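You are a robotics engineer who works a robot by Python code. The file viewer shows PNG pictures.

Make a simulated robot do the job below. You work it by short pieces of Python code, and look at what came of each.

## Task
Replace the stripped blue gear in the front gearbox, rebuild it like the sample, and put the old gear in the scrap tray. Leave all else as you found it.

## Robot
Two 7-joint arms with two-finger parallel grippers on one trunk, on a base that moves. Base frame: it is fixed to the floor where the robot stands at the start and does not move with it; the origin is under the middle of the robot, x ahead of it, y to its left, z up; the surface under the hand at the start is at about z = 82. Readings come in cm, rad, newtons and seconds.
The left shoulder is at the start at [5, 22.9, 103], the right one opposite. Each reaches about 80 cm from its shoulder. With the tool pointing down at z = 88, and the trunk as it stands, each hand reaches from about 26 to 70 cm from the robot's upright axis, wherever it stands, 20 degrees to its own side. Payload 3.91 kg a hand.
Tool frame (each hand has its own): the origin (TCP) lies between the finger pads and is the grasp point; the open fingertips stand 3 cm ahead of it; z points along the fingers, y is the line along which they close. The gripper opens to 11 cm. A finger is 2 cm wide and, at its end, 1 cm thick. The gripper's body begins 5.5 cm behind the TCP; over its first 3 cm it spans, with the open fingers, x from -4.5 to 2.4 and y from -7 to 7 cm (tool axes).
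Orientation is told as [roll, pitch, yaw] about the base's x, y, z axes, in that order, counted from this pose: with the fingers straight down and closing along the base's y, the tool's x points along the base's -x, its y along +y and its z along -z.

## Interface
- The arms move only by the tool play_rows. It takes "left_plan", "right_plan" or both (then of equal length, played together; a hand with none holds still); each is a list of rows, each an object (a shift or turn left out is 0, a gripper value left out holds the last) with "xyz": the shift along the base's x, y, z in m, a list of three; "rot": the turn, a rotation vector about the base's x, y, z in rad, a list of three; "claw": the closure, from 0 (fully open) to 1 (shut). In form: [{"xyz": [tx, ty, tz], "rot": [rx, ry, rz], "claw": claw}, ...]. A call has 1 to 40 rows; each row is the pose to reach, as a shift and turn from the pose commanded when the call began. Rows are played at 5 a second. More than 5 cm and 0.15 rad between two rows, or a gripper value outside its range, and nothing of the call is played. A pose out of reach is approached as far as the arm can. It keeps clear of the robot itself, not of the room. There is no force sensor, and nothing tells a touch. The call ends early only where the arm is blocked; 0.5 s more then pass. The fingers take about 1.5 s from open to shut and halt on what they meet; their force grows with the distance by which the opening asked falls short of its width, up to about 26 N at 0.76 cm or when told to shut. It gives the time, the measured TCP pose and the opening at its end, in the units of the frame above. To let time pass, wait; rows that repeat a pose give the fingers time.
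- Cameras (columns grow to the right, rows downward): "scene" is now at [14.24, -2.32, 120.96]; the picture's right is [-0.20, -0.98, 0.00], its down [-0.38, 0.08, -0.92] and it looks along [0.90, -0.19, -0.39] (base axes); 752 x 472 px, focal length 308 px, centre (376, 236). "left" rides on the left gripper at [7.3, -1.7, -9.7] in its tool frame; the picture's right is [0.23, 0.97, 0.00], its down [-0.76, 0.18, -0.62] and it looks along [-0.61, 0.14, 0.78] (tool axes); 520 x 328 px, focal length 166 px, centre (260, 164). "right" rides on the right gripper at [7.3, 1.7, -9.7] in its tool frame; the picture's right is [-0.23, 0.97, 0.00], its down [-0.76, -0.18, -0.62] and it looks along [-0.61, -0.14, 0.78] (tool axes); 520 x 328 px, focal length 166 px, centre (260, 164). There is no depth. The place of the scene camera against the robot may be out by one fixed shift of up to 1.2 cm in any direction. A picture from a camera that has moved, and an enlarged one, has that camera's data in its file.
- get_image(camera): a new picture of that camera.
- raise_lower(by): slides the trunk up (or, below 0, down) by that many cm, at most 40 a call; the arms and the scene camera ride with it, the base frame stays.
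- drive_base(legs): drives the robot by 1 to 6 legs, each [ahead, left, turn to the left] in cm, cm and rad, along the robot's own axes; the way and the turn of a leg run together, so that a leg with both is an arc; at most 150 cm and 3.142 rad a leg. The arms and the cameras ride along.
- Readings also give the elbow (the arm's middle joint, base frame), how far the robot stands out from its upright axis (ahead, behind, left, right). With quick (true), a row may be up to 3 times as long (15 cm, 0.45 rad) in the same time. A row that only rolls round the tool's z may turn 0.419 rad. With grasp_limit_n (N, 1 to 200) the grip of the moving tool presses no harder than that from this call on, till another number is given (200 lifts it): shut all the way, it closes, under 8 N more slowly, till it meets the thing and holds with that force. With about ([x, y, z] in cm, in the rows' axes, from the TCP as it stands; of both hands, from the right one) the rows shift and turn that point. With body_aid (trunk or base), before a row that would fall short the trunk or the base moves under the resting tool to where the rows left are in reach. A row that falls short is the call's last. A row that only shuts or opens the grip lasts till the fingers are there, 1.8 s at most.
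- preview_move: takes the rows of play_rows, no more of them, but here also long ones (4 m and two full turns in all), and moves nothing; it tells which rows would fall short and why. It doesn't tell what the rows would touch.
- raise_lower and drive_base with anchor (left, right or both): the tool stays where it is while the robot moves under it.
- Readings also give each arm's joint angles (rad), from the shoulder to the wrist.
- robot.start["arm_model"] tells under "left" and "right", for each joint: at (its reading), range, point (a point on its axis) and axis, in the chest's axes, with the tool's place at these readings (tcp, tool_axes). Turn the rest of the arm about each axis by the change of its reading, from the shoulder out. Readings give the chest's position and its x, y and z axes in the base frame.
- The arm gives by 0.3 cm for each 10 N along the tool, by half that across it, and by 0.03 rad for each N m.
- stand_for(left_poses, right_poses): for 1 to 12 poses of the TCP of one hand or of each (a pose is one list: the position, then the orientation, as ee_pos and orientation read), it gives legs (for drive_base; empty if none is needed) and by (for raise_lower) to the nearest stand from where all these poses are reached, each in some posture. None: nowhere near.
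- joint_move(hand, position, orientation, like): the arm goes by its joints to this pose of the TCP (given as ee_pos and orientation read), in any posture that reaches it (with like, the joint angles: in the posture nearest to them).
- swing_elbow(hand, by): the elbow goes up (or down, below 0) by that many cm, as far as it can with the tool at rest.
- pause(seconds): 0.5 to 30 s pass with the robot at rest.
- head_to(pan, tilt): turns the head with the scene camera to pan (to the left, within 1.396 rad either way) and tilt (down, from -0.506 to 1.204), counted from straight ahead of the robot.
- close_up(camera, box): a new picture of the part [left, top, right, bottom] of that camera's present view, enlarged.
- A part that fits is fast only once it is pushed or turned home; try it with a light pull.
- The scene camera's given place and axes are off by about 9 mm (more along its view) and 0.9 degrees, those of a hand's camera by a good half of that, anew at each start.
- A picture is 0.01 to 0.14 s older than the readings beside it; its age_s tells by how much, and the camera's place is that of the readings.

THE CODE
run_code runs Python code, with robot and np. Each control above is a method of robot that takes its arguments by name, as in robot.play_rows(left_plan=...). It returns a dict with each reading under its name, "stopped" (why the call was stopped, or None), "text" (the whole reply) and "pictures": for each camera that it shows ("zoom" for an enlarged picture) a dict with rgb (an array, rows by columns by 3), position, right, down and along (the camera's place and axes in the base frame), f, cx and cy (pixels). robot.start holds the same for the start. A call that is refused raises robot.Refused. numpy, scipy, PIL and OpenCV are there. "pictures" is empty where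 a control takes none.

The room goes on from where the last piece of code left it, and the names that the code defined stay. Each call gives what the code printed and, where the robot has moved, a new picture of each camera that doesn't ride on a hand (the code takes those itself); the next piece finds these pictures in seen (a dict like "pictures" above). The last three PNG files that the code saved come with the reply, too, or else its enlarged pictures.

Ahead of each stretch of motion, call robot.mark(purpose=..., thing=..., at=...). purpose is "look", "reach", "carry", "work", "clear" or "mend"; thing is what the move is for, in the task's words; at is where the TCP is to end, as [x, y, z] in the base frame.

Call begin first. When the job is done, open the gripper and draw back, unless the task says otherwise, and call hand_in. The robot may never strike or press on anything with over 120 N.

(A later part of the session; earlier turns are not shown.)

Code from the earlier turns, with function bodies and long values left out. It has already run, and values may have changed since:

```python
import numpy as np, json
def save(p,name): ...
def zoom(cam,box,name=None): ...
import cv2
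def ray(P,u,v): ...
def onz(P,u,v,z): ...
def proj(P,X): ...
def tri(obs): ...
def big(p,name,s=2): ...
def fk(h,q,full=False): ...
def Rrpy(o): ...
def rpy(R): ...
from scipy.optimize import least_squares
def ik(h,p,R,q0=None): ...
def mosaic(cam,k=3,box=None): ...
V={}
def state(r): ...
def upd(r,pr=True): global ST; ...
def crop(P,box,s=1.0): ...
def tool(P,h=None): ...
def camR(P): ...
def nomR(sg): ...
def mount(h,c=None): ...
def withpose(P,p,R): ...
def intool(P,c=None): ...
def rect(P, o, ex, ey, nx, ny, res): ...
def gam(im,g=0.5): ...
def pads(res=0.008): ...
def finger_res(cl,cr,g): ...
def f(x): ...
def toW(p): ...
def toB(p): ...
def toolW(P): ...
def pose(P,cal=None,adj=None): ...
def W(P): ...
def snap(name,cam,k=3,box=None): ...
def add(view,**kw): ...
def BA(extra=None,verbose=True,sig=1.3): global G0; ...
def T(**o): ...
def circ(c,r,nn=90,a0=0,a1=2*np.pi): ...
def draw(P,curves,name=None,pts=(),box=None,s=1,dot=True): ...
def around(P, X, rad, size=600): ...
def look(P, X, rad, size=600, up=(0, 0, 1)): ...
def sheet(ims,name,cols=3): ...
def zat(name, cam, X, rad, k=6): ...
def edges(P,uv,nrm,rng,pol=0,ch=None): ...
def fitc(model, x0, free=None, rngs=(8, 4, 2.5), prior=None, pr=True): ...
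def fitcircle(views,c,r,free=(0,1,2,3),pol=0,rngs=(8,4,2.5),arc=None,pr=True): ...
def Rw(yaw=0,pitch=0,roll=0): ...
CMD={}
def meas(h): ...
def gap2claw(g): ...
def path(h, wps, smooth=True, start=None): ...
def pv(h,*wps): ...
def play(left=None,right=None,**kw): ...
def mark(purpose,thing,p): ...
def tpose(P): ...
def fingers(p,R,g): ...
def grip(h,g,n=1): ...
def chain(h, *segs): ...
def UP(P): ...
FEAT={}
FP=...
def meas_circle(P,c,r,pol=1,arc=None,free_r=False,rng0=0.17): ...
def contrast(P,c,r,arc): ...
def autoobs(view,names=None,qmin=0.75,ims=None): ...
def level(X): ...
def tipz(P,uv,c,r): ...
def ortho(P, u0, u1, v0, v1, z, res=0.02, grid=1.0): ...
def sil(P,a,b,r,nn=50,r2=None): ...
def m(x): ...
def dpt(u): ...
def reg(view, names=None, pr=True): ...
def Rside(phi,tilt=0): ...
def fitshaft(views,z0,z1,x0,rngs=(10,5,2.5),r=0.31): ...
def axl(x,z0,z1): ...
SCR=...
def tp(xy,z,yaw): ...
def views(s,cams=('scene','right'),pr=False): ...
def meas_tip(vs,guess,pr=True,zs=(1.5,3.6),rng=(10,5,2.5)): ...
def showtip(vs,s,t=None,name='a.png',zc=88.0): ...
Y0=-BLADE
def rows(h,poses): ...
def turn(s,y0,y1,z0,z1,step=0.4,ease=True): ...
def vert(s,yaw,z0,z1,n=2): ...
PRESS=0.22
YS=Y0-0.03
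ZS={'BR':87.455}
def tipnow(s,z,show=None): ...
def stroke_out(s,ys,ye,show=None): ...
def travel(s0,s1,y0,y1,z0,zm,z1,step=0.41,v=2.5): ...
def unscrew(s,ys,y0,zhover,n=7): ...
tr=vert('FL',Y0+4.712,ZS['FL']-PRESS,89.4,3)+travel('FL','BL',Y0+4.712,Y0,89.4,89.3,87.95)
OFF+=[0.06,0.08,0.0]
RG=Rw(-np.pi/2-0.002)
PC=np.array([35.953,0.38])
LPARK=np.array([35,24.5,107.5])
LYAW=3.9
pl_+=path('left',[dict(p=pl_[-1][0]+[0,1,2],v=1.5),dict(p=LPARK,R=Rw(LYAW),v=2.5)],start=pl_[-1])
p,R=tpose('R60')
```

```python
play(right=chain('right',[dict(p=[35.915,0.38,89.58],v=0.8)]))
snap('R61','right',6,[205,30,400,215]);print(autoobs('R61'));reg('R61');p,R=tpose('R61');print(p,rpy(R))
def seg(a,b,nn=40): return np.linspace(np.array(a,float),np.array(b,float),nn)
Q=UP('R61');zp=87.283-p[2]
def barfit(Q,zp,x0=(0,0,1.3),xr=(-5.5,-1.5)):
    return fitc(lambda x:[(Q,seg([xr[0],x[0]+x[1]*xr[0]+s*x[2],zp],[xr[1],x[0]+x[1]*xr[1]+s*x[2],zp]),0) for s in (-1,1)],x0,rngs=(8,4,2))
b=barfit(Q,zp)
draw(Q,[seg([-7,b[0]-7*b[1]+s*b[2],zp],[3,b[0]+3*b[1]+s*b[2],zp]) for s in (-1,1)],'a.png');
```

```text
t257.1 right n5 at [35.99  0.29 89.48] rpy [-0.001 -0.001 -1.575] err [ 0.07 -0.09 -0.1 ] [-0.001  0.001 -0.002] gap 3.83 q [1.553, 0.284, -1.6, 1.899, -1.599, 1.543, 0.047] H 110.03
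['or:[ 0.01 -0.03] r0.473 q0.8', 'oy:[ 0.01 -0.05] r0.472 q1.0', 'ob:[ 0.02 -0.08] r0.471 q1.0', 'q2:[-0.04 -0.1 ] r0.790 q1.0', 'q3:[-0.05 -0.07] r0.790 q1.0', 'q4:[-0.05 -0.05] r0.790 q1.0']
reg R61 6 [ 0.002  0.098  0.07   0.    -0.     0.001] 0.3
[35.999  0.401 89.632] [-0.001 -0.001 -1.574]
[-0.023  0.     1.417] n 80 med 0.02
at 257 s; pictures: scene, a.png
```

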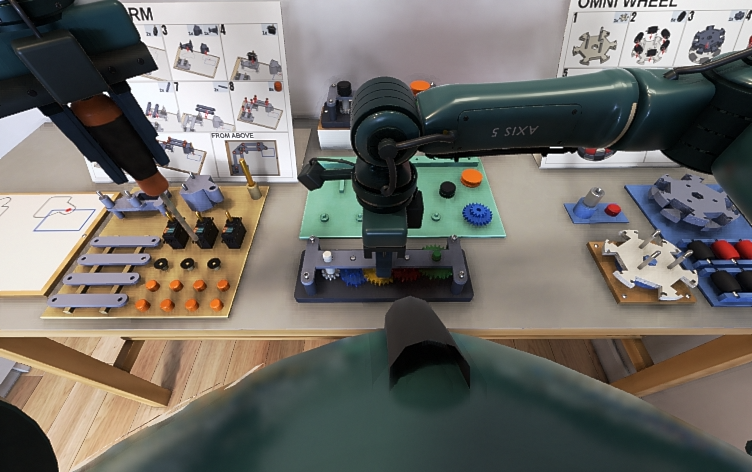

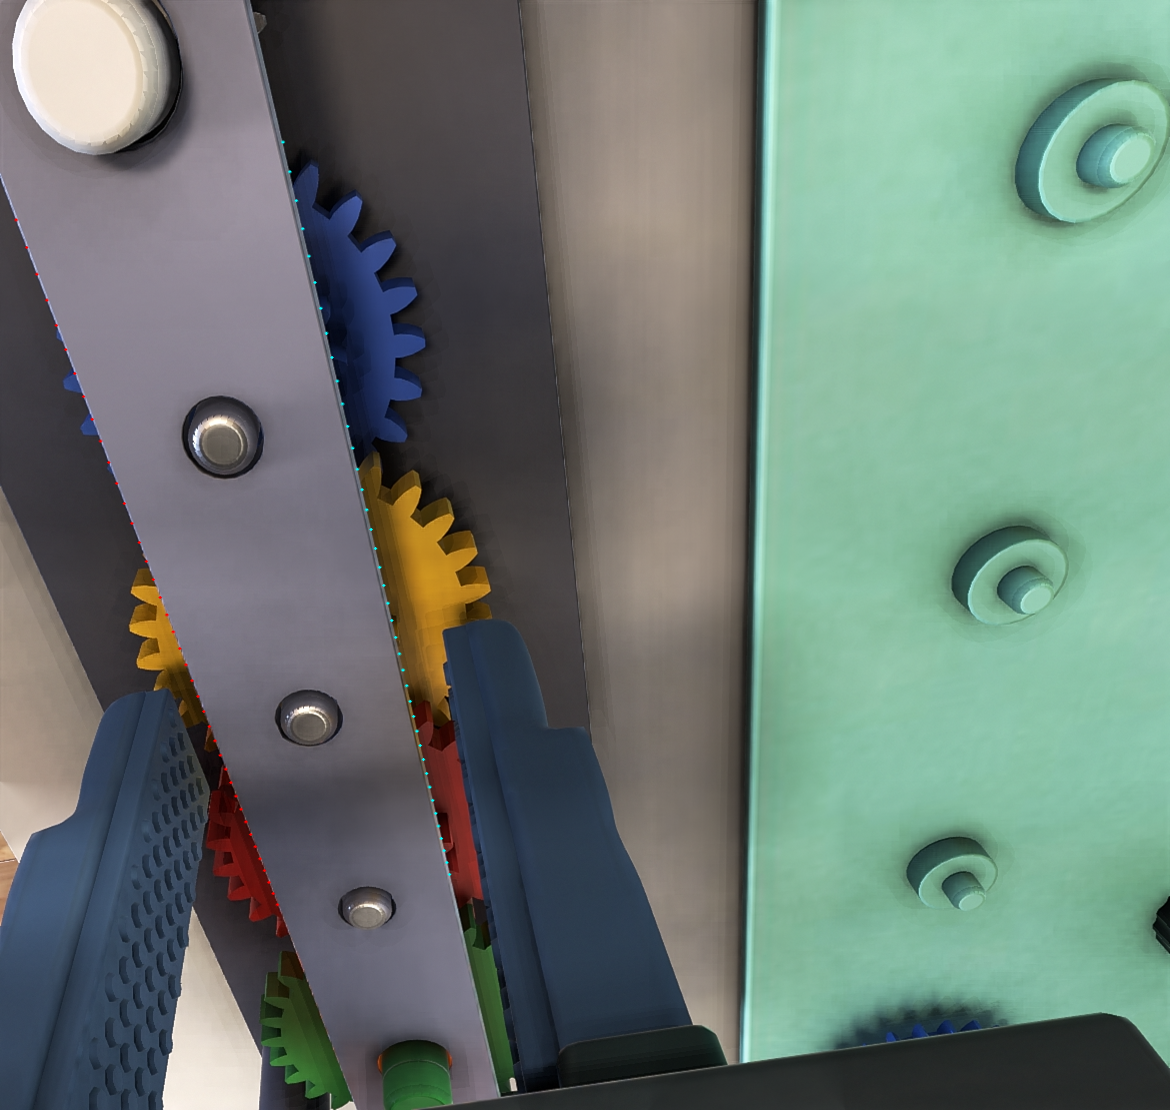

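```python
mark('work','top plate of the front gearbox',[*PC,90.5])
play(right=chain('right',1.8))
snap('R62','right',6,[205,30,400,215]);autoobs('R62',['q2','q3','q4']);reg('R62');print(tpose('R62')[0])
play(right=chain('right',[dict(p=[35.915,0.38,90.5],v=0.2)]))
snap('S63','scene',6,[285,185,480,300]);snap('R63','right',3)
save(V['S63'],'a.png');save(V['R63'],'b.png')
```

```text
t257.6 right n1 at [35.99  0.3  89.47] rpy [-0.001 -0.001 -1.575] err [ 0.08 -0.08 -0.11] [-0.001  0.001 -0.002] gap 2.73 q [1.553, 0.284, -1.602, 1.899, -1.599, 1.543, 0.047] H 110.03
reg R62 3 [ 0.023  0.106  0.038 -0.    -0.     0.   ] 0.4
[36.021  0.421 89.589]
t259.2 right n7 at [35.92  0.47 90.49] rpy [-0.001 -0.001 -1.575] err [ 0.    0.09 -0.01] [-0.001  0.001 -0.002] gap 2.7 q [1.567, 0.283, -1.587, 1.901, -1.58, 1.557, 0.049] H 110.03
at 259 s; pictures: scene, a.png, b.png
```

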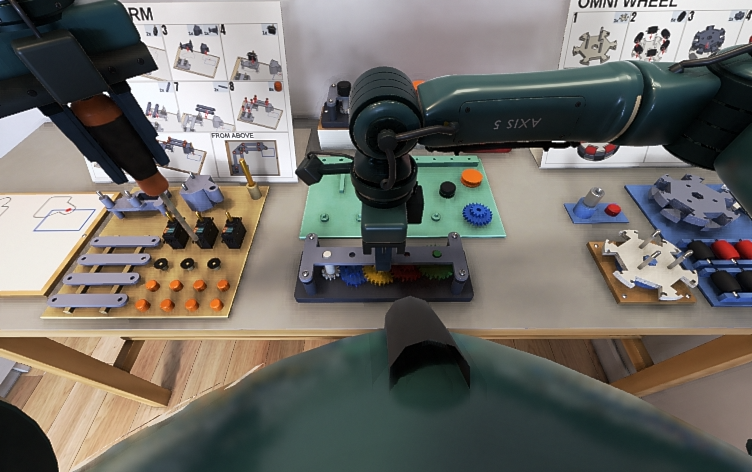

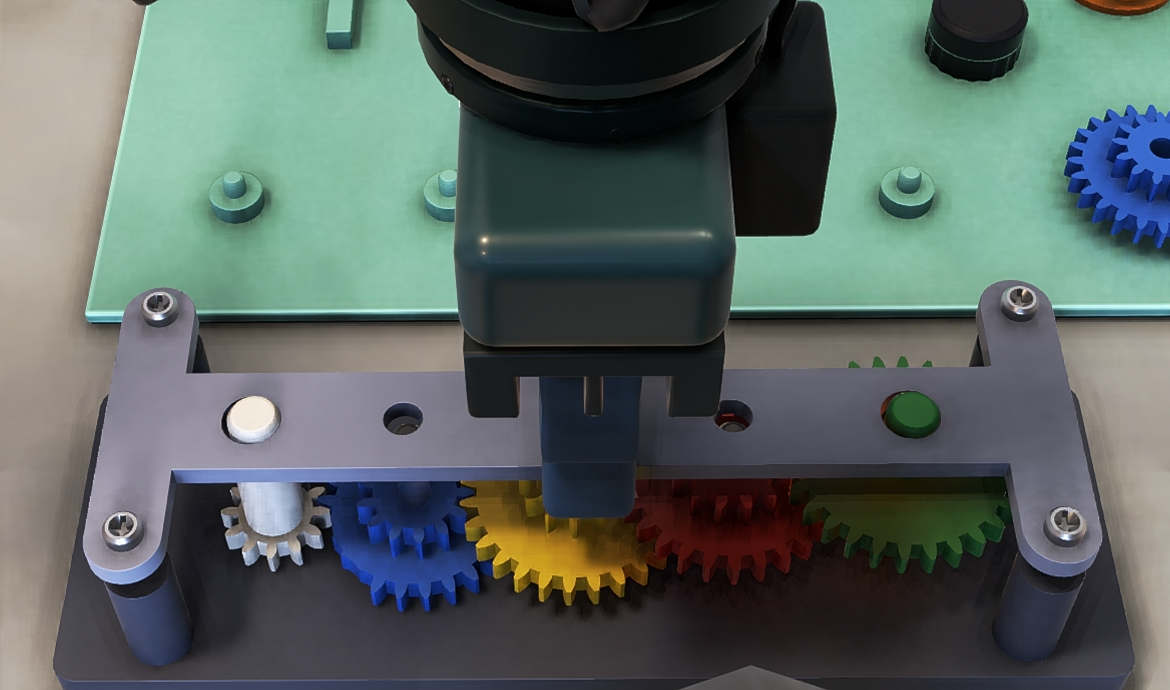

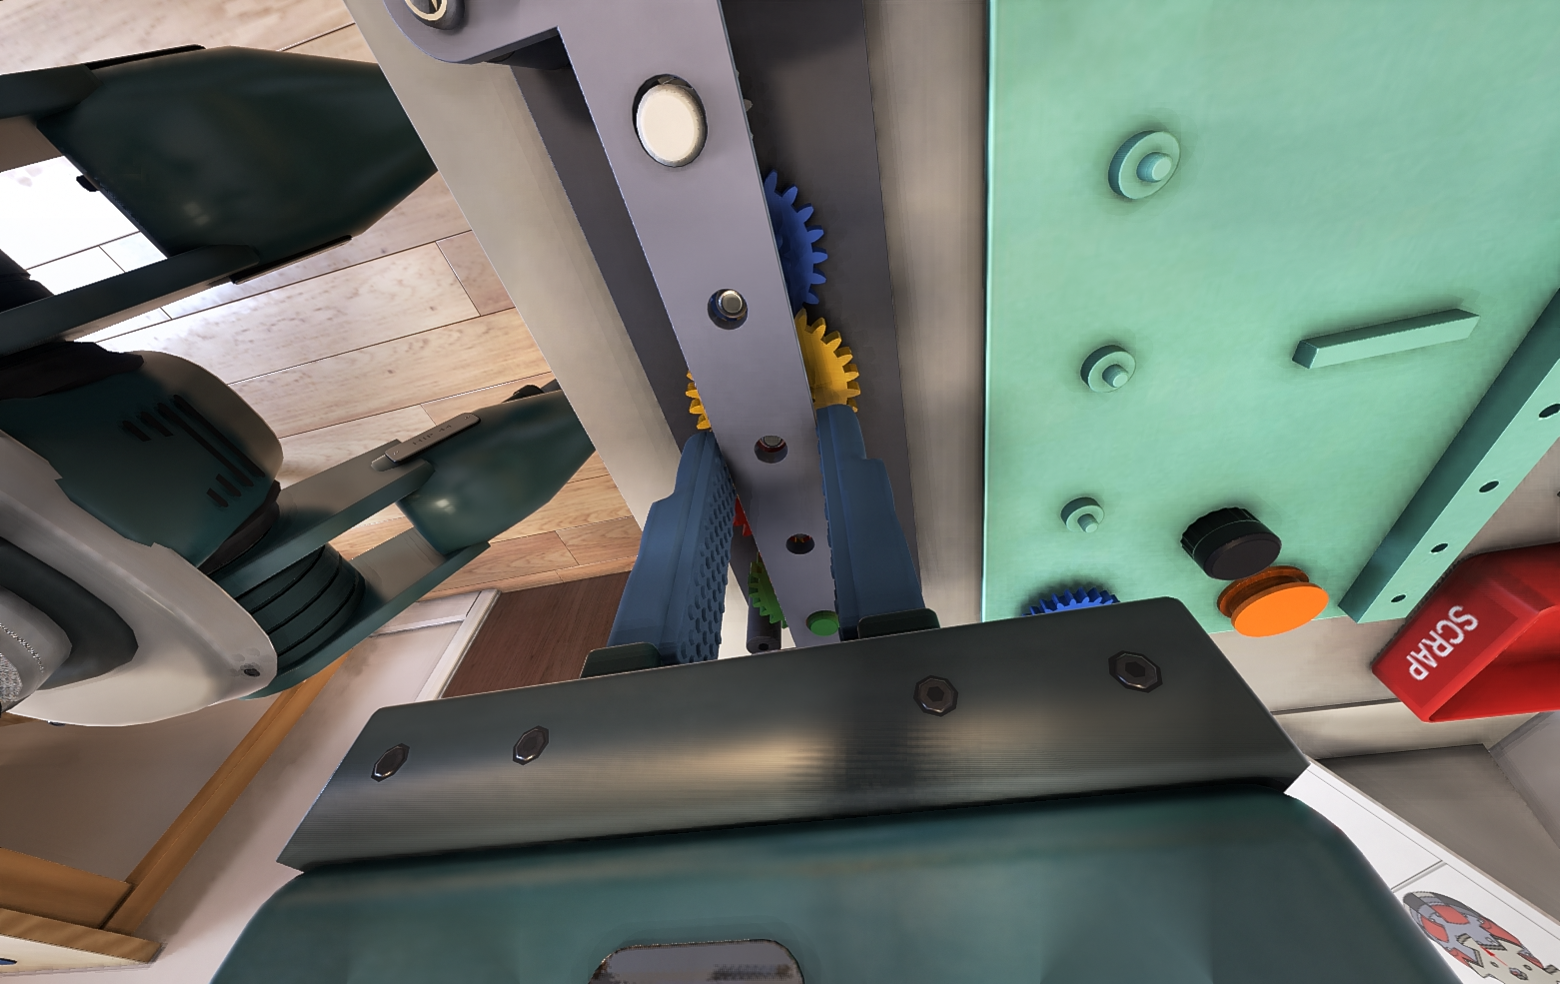

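```python
PLATE_HOLES={k:FP[k].copy() for k in ('or','oy','ob')}
for k in ('or','oy','ob'): FEAT.pop(k)
print('rail',T(S2z=(688,266),R60=(1288,341)),T(S2z=(682,168),R60=(1443,308)))
rails=fitc(lambda x:[(W(k),c,0) for k in ('S2z','L60','L3z','R11') for c in (seg([55,x[0]-x[2],x[1]],[59,x[0]-x[2],x[1]]),seg([55,x[0]+x[2],x[1]],[59,x[0]+x[2],x[1]]))],[-3.08,83.05,0.4],rngs=(4,2))
PL_AT=np.array([57.3,2.55])
mark('carry','top plate of the front gearbox',[*PL_AT,85.9])
play(right=chain('right',[dict(p=[35.93,0.36,91.5],v=0.4),dict(p=[35.93,0.36,93.8],v=1.2),dict(p=[39,0.7,94.3],v=2),dict(p=[55.3,2.35,90.5],v=3),dict(p=[*PL_AT,88.8],v=1.5),dict(p=[*PL_AT,87.4],v=0.9)]))
snap('S64','scene',6,[285,140,480,300]);snap('R64','right',3);snap('L64','left',6,[270,60,470,210])
for v in ('R64','L64','S64'): print(v,autoobs(v));reg(v)
save(V['S64'],'a.png');save(V['R64'],'b.png');save(V['L64'],'c.png')
```

```text
rail (array([54.479, -3.056, 83.146]), [0.053, 0.053]) (array([59.513, -3.122, 82.951]), [0.041, 0.041])
[-3.069 83.328  0.391] n 240 med 0.1
t262.9 right n17 at [57.3   2.77 87.46] rpy [-0.001 -0.001 -1.575] err [-0.    0.22  0.06] [-0.001  0.001 -0.002] gap 2.7 q [1.518, -0.086, -1.607, 0.75, -1.583, 1.511, -0.731] H 109.88
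R64 ['h1:[0.1  0.02] r0.273 q1.0', 'H2:[ 0.1  -0.03] r0.455 q1.0', 'H3:[ 0.11 -0.01] r0.451 q1.0', 'H4:[0.1 0. ] r0.447 q1.0', 'H5:[0.1  0.01] r0.443 q1.0', 'q1:[ 0.18 -0.02] r0.790 q0.9', 'q2:[0.17 0.01] r0.790 q0.9', 'q3:[0.15 0.02] r0.790 q1.0']
reg R64 8 [-0.115  0.027  0.054  0.     0.     0.001] 0.6
L64 ['H2:[-0.18  0.05] r0.450 q1.0', 'H3:[-0.18  0.06] r0.449 q1.0', 'H4:[-0.19  0.07] r0.447 q1.0', 'q1:[-0.16  0.07] r0.790 q1.0', 'q2:[-0.16  0.08] r0.790 q1.0', 'q3:[-0.17  0.09] r0.790 q1.0', 'q4:[-0.18  0.1 ] r0.790 q1.0', 'ngh:[-0.18  0.13] r0.390 q1.0']
reg L64 8 [ 0.129 -0.026  0.032 -0.001 -0.     0.001] 0.4
S64 ['h1:[ 0.   -0.01] r0.284 q1.0', 'h2:[ 0.01 -0.01] r0.283 q1.0', 'h3:[-0.   -0.01] r0.282 q1.0', 'h4:[ 0.01 -0.01] r0.280 q1.0', 'H1:[-0.   -0.01] r0.442 q1.0', 'H2:[-0.   -0.01] r0.444 q1.0', 'H3:[ 0.   -0.01] r0.443 q1.0', 'H5:[ 0.   -0.01] r0.445 q1.0', 'q1:[-0.01 -0.01] r0.790 q0.9', 'q2:[-0.01 -0.01] r0.790 q1.0', 'q3:[-0.01 -0.01] r0.790 q1.0', 'q4:[-0.01 -0.  ] r0.790 q1.0']
reg S64 12 [ 0.015  0.001  0.006  0.     0.    -0.   ] 0.3
at 263 s; pictures: scene, a.png, b.png, c.png
```

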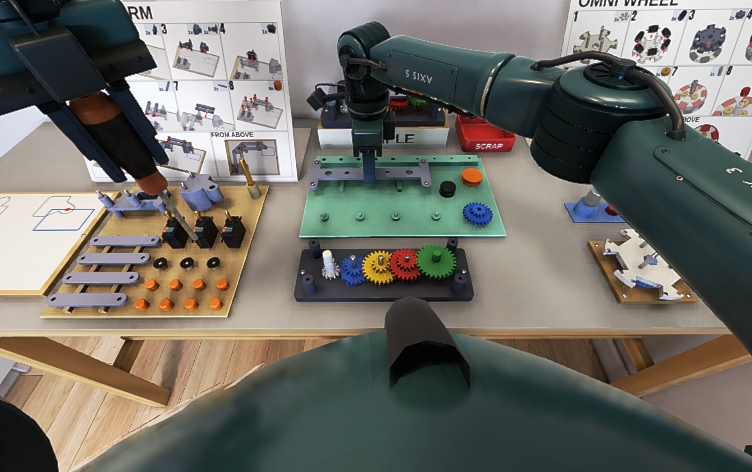

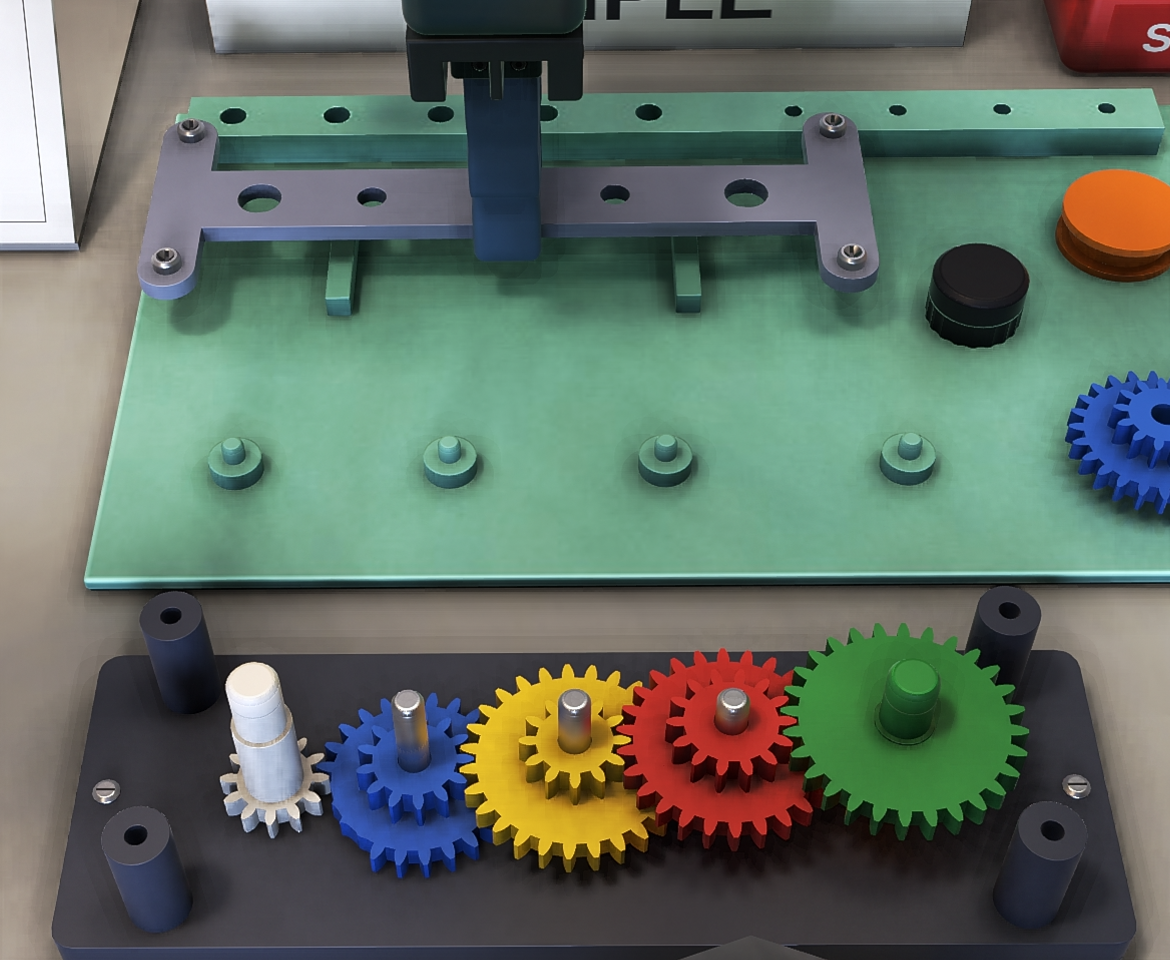

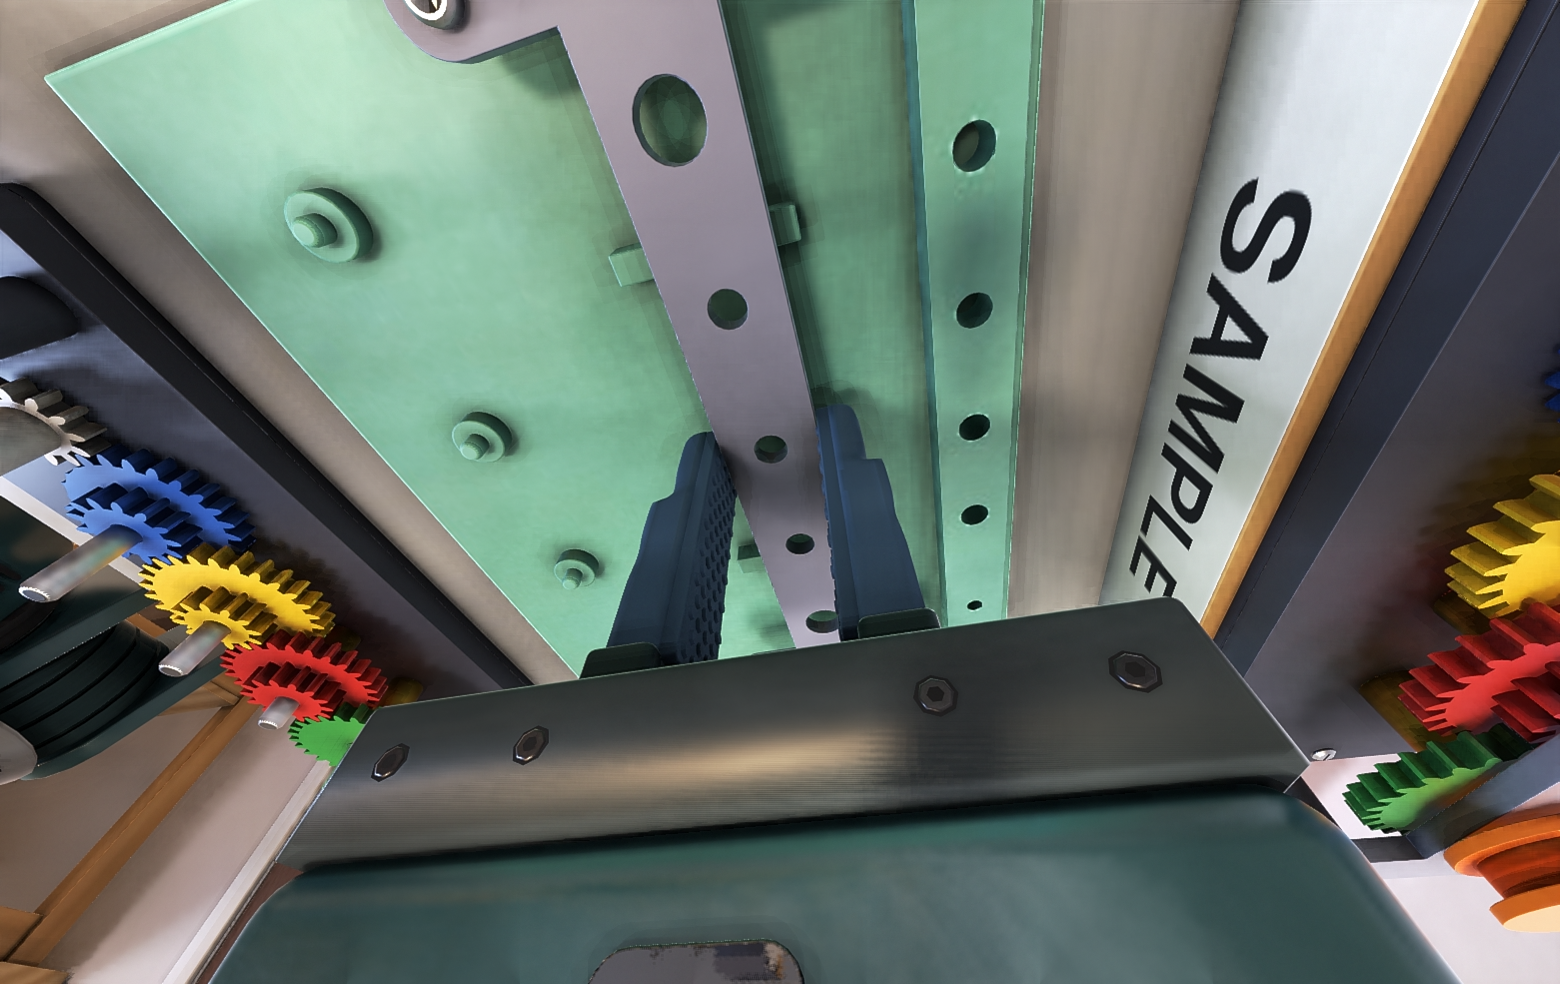

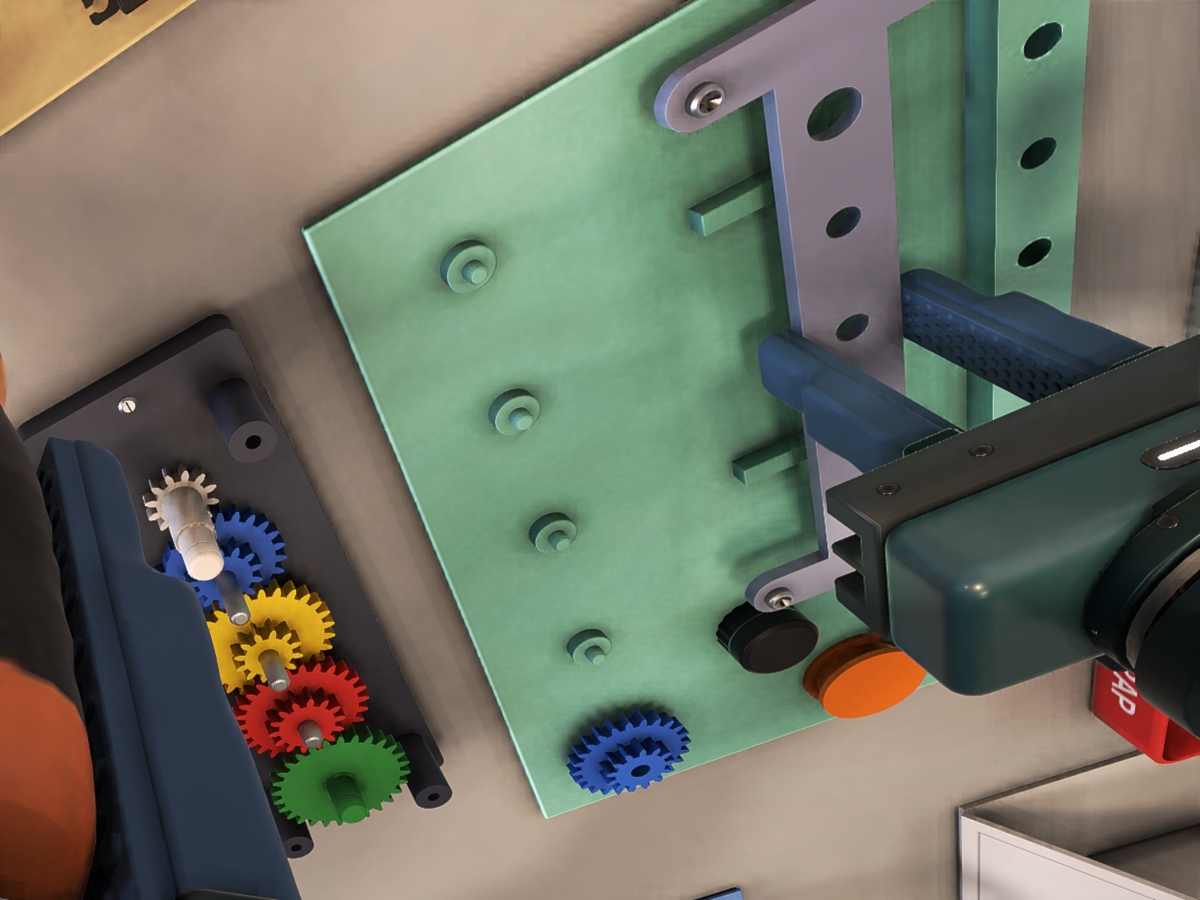

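```python
Q=W('S2z');b=onz(Q,688,282,82.58);print('rail foot',b,[onz(Q,688,266,z)[0].round(2) for z in (83.1,83.2,83.3,83.4)])
for k in SCR:
    x=fitcircle(['S64','L64'] if k!='FL' else ['S64'],[*SCR[k],86.78],0.25,pol=1,free=(0,1,2,3) if k in('BL','BR') else (0,1,3),rngs=(4,2))
AX={'pin':np.array([35.968,8.385]),'blue':PLATE_HOLES['ob'][:2],'yel':PLATE_HOLES['oy'][:2],'red':PLATE_HOLES['or'][:2],'grn':np.array([35.938,-7.22])}
def gearcurve(c,N,ph,z,pts=7,m=0.2):
    rp=m*N/2;ra=rp+m;rf=rp-1.25*m;rb=rp*np.cos(np.radians(20));inv=lambda a:np.tan(a)-a
    rr=np.linspace(rf,ra,pts);hw=np.pi/(2*N)-0.012/rp+inv(np.radians(20))-inv(np.arccos(np.minimum(1,rb/rr)))
    out=[]
    for i in range(N):
        a=ph+2*np.pi*i/N;aa=np.r_[a-hw,(a+hw)[::-1]];r2=np.r_[rr,rr[::-1]]
        out.append(np.stack([c[0]+r2*np.cos(aa),c[1]+r2*np.sin(aa),np.full(len(aa),z)],1))
    return np.vstack(out+[out[0][:1]])
ims=[ortho(W('S64'),32.3,39.6,AX[k][1]-3.65,AX[k][1]+3.65,z,0.012,0) for k,z in (('pin',84.2),('blue',84.2),('yel',84.95),('red',85.7),('grn',86.45))]
ims.append(ortho(W('S2z'),44.1,51.4,-16.46-3.65,-16.46+3.65,83.85,0.012,0))
ims=[i[:606,:606] for i in ims];sheet(ims,'a.png')
snap('R64g','right',6,[0,110,135,262]);big(V['R64g'],'b.png',1.3)
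```

```text
rail foot [54.417 -3.091 82.58 ] [np.float64(54.61), np.float64(54.5), np.float64(54.39), np.float64(54.28)]
[ 32.673 -10.192  86.78    0.264] n 132 med 0.17
[ 39.145 -10.236  86.669   0.256] n 160 med 0.2
[32.719 10.973 86.78   0.26 ] n 80 med 0.13
[39.178 10.987 86.677  0.255] n 160 med 0.12
at 263 s; pictures: a.png, b.png
```

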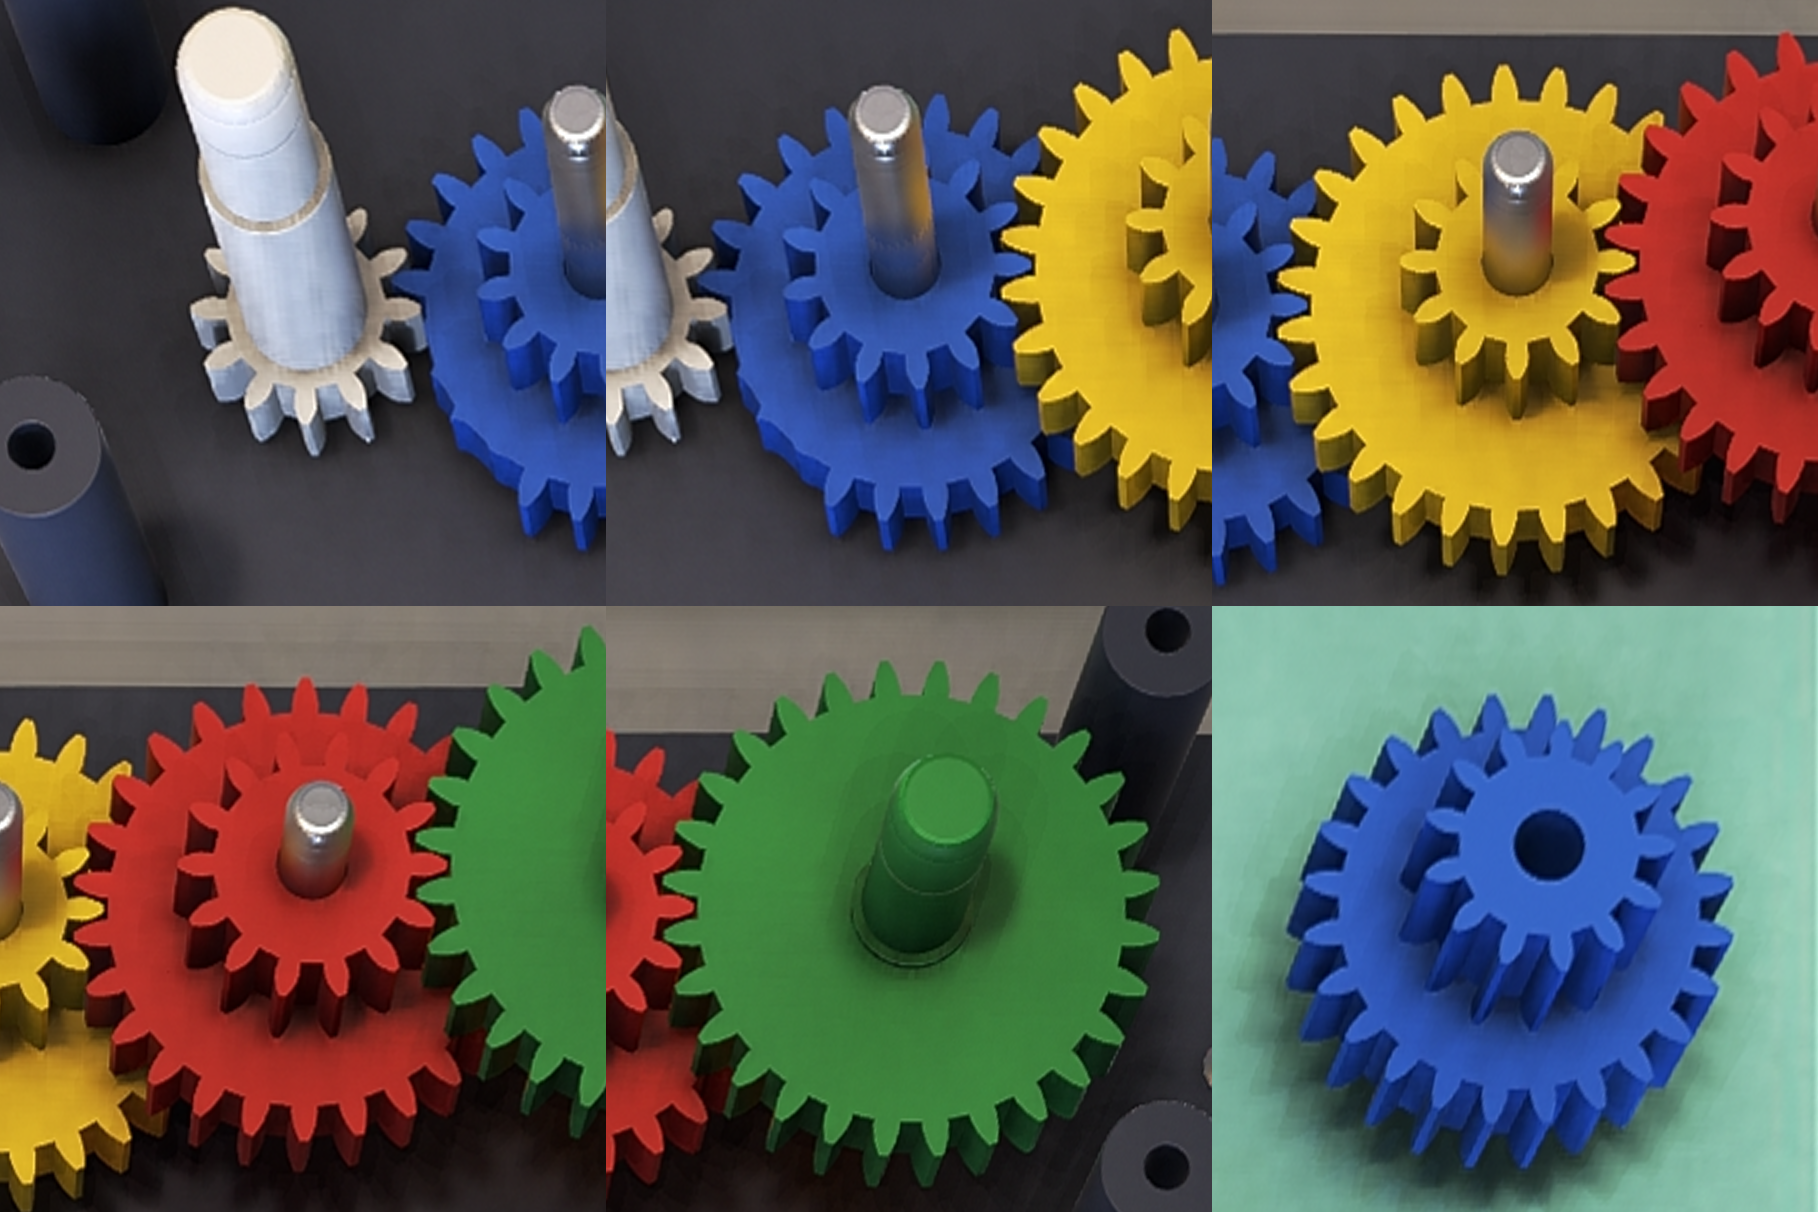

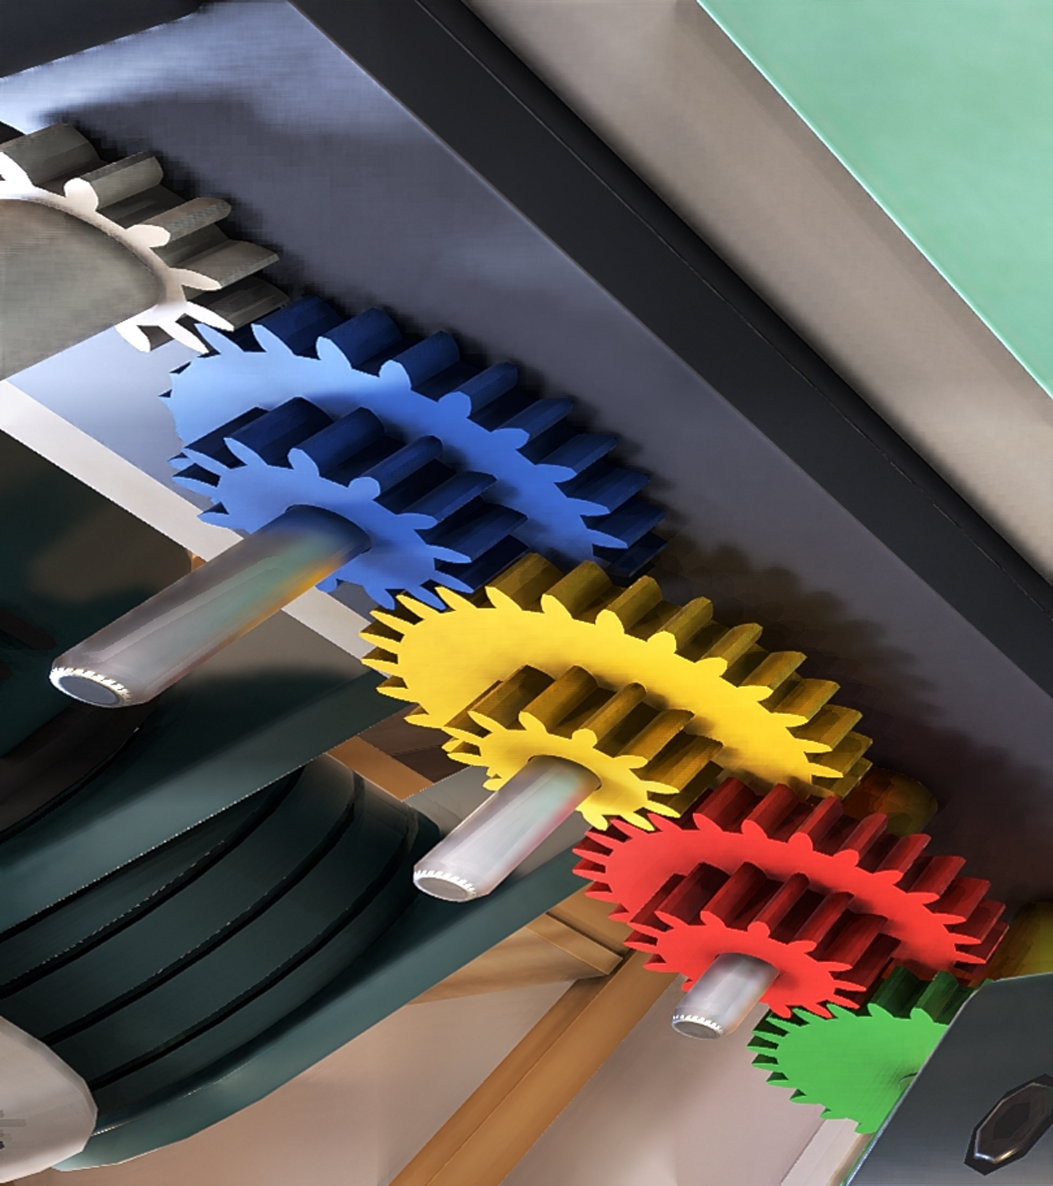

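```python
PLATE_IN_TOOL=dict(under=2.92)
p,R=tpose('R64');print(p,CMD['right'][0])
play(right=chain('right',[dict(p=[*PL_AT,86.12],v=0.35)]))
snap('S65','scene',6,[285,140,480,215]);snap('R65','right',6,[130,0,400,215]);print(autoobs('R65'));reg('R65');print(tpose('R65')[0])
mark('clear','top plate of the front gearbox',[*PL_AT,90])
play(right=chain('right',3.8))
snap('S66','scene',6,[285,140,480,215]);snap('R66','right',6,[130,0,400,215])
sheet([V['S65'],V['S66']],'a.png',1);sheet([crop(V['R65'],[0,0,1620,1290],0.55),crop(V['R66'],[0,0,1620,1290],0.55)],'b.png')
```

```text
[57.254  2.702 87.438] [57.3   2.55 87.4 ]
t264.2 right n6 at [57.19  2.58 86.24] rpy [-0.001 -0.003 -1.575] err [-0.11  0.03  0.12] [-0.003  0.001 -0.002] gap 2.7 q [1.499, -0.084, -1.616, 0.747, -1.59, 1.492, -0.735] H 109.89
['H2:[ 0.04 -0.04] r0.453 q0.8', 'H3:[ 0.04 -0.02] r0.454 q0.9', 'H4:[ 0.04 -0.  ] r0.456 q1.0', 'H5:[0.05 0.01] r0.455 q1.0', 'q2:[ 0.15 -0.01] r0.790 q0.9', 'q3:[0.13 0.03] r0.790 q1.0']
reg R65 6 [-0.063  0.051  0.075  0.     0.001 -0.   ] 0.6
[57.271  2.549 86.311]
t264.8 right n1 at [57.25  2.52 86.07] rpy [-0.001 -0.003 -1.575] err [-0.05 -0.03 -0.05] [-0.003  0.001 -0.002] gap 3.8 q [1.497, -0.084, -1.618, 0.747, -1.592, 1.492, -0.735] H 109.88
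at 265 s; pictures: scene, a.png, b.png
```

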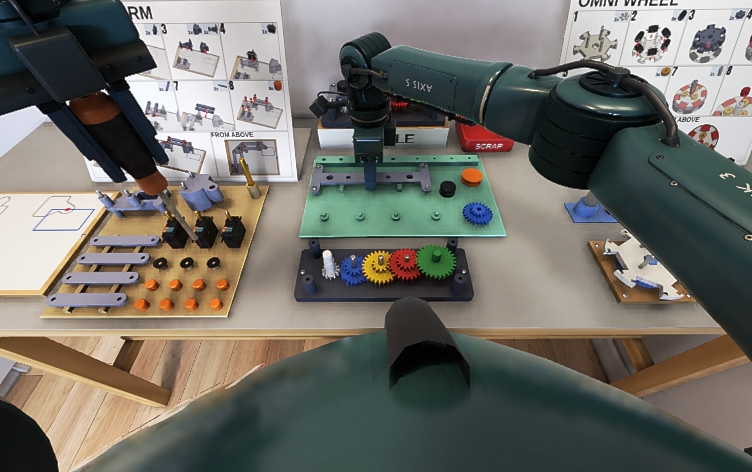

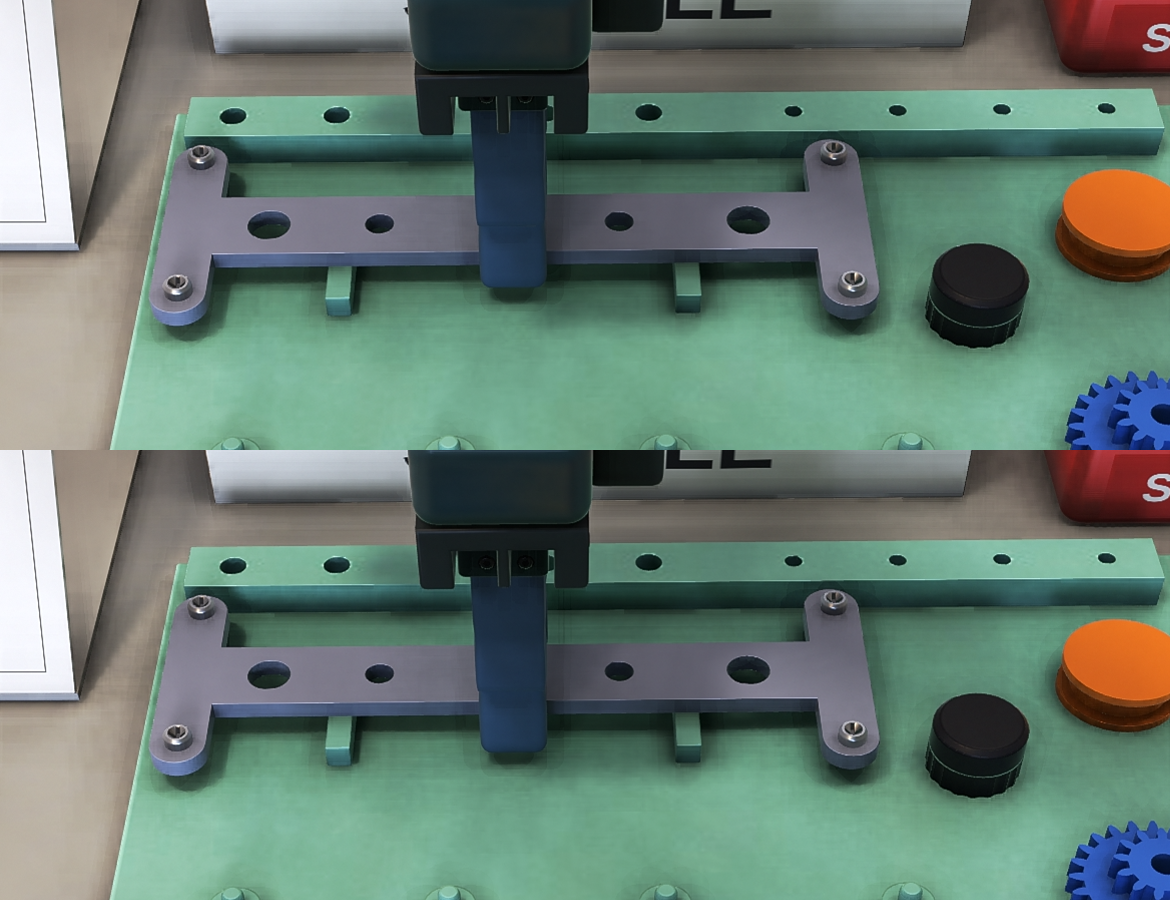

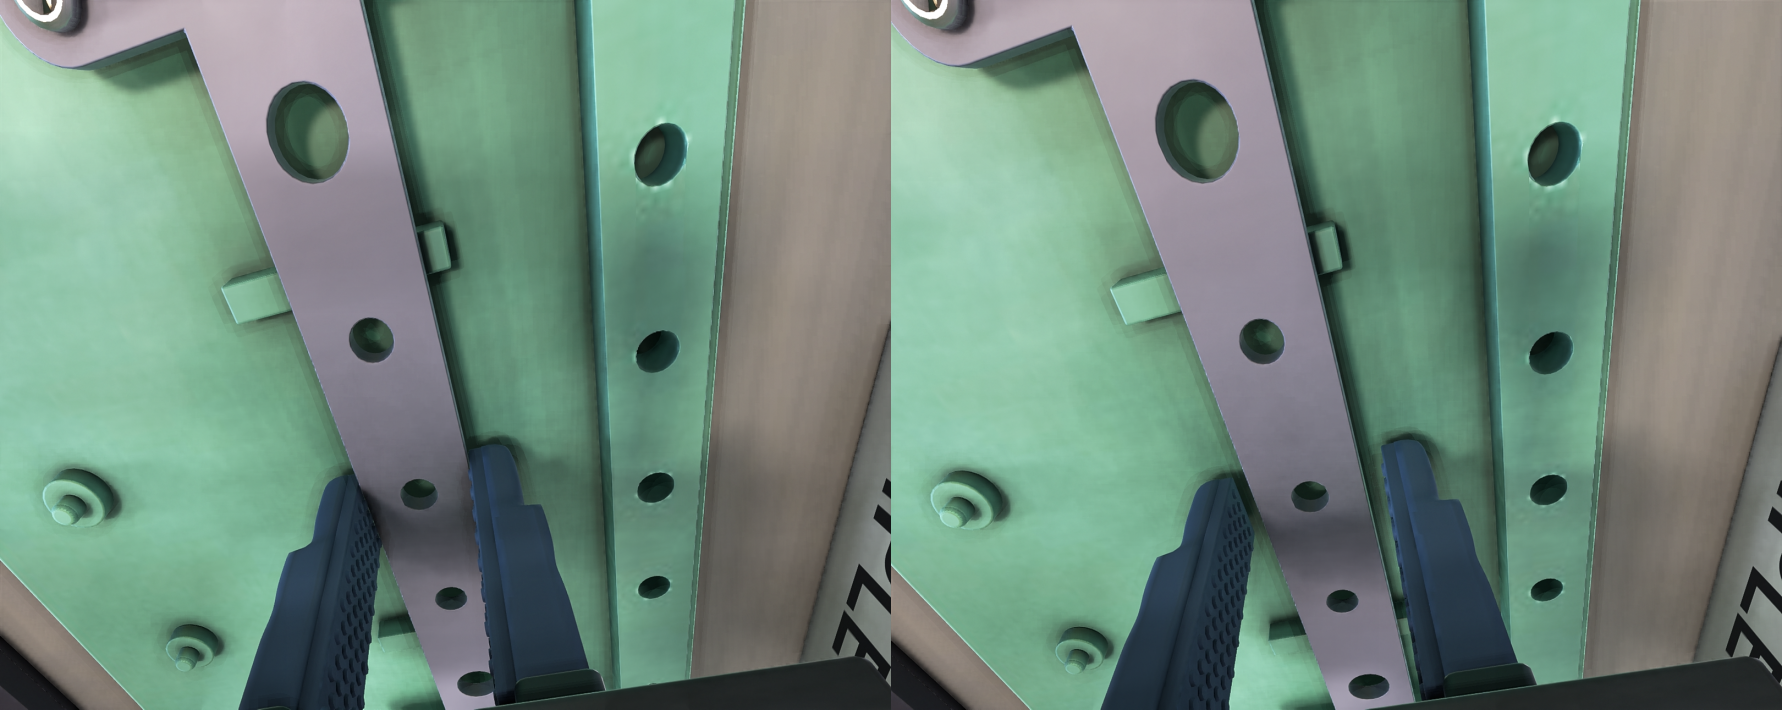

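```python
for k in SCR: FEAT['post'+k]=dict(r=0.26,pol=1,arc=None);FP['post'+k]=np.array([*SCR[k],86.68])
def flank(c,N,ph,z,teeth=None,m=0.2,pts=6):
    rp=m*N/2;ra=rp+m*0.85;rf=rp-0.7*m;rb=rp*np.cos(np.radians(20));inv=lambda a:np.tan(a)-a
    rr=np.linspace(rf,ra,pts);hw=np.pi/(2*N)-TH/rp+inv(np.radians(20))-inv(np.arccos(np.minimum(1,rb/rr)));out=[]
    for i in (range(N) if teeth is None else teeth):
        a=ph+2*np.pi*i/N
        for s in (-1,1): out.append(np.stack([c[0]+rr*np.cos(a+s*hw),c[1]+rr*np.sin(a+s*hw),np.full(pts,z)],1))
    return out
TH=0.035
def gphase(P,c,N,z,arc=None,dark=False):
    a=np.linspace(0,2*np.pi,N*24,endpoint=False);tot=0
    for r in (0.1*N-0.02,0.1*N+0.06):
        X=np.stack([c[0]+r*np.cos(a),c[1]+r*np.sin(a),np.full(len(a),z)],1);uv=proj(P,X).astype(np.float32)
        col=cv2.remap(P['rgb'],uv[None,:,0],uv[None,:,1],cv2.INTER_LINEAR)[0].astype(float)
        X2=np.stack([c[0]+(0.1*N-0.36)*np.cos(a),c[1]+(0.1*N-0.36)*np.sin(a),np.full(len(a),z)],1);uv=proj(P,X2).astype(np.float32)
        ref=cv2.remap(P['rgb'],uv[None,:,0],uv[None,:,1],cv2.INTER_LINEAR)[0].astype(float)
        sc=np.exp(-np.sum((col-ref)**2,1)/(2*18**2));w=np.ones(len(a)) if arc is None else (np.cos(a-arc[0])>np.cos(arc[1]))*1.
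        tot+=np.sum((sc-np.average(sc,weights=w))*w*np.exp(1j*N*a))
    return np.angle(tot)/N
def fitgear(views,c,N,z,ph=None,free=(0,1,2,3),arc=None,rngs=(4,2.5,2),pr=True):
    Ps=[W(k) if isinstance(k,str) else k for k in views]
    if ph is None: ph=gphase(Ps[0],c,N,z,arc)
    teeth=[i for i in range(N) if arc is None or np.cos(ph+2*np.pi*i/N-arc[0])>np.cos(arc[1])]
    x=np.array([c[0],c[1],z,ph],float);free=list(free)
    for rng in rngs:
        def pts(x): return np.array(flank(x[:2],N,x[3],x[2],teeth))
        X=pts(x);E=[]
        for P in Ps:
            uv=proj(P,X.reshape(-1,3)).reshape(len(X),-1,2);tn=np.gradient(uv,axis=1).reshape(-1,2);tn/=np.linalg.norm(tn,axis=1,keepdims=True);nr=np.stack([tn[:,1],-tn[:,0]],1)
            e,ok=edges(P,uv.reshape(-1,2),nr,rng);E.append((e,nr,ok))
        def f(y):
            xx=x.copy();xx[free]=y;X=pts(xx).reshape(-1,3)
            return np.concatenate([((proj(P,X)-e)*nr).sum(1)[ok] for P,(e,nr,ok) in zip(Ps,E)])
        s=least_squares(f,x[free],loss='cauchy',f_scale=max(0.6,rng/4));x[free]=s.x
    if pr: print(N,x,'ph deg',np.degrees(x[3]).round(1),'n',len(s.fun),'med',np.median(np.abs(s.fun)).round(2))
    return x
GE={}
for nm,k,N,z,arc in (('pin','pin',12,84.2,(np.pi,1.9)),('bw','blue',24,84.2,(0,1.4)),('bp','blue',12,85.0,None),('yw','yel',28,85.0,None),('yp','yel',12,85.8,None),('rw','red',26,85.8,None),('rp','red',14,86.6,None),('gw','grn',28,86.55,None)):
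    print(nm,end=' ');GE[nm]=(N,fitgear(['S64','L64'],AX[k],N,z,arc=arc))
for nm,N,z in (('nw',24,83.9),('np',12,84.7)):
    print(nm,end=' ');GE[nm]=(N,fitgear(['R11','S2z','L64','R2z'],[47.74,-16.46],N,z))
ims=[draw(look(W('S64'),[*GE[a][1][:3]],3.4),[gearcurve(GE[k][1][:2],GE[k][0],GE[k][1][3],GE[k][1][2])[::1] for k in ks],dot=True) for a,ks in (('pin',['pin','bw']),('bw',['bw','bp']),('yw',['yw','yp']),('rw',['rw','rp']),('gw',['gw']))]
ims.append(draw(look(W('R11'),GE['nw'][1][:3],3.4),[gearcurve(GE[k][1][:2],GE[k][0],GE[k][1][3],GE[k][1][2]) for k in ('nw','np')]))
sheet(ims,'a.png')
```

```text
pin 12 [35.944  8.394 84.113  0.002] ph deg 0.1 n 139 med 0.4
bw 24 [35.975  4.796 84.112  0.126] ph deg 7.2 n 193 med 0.25
bp 12 [35.911  4.858 85.125  0.039] ph deg 2.2 n 136 med 0.63
yw 28 [36.048  0.7   84.928 -0.084] ph deg -4.8 n 354 med 0.5
yp 12 [35.96   0.782 85.711 -0.001] ph deg -0.0 n 237 med 0.25
rw 26 [35.952 -3.02  85.714 -0.002] ph deg -0.1 n 463 med 0.28
rp 14 [35.95  -3.021 86.514  0.223] ph deg 12.8 n 281 med 0.27
gw 28 [35.931 -7.214 86.511  0.111] ph deg 6.3 n 640 med 0.25
nw 24 [ 47.729 -16.466  83.895   0.128] ph deg 7.4 n 1065 med 0.25
np 12 [ 47.846 -16.415  84.695  -0.17 ] ph deg -9.7 n 387 med 0.44
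at 265 s; pictures: a.png
```

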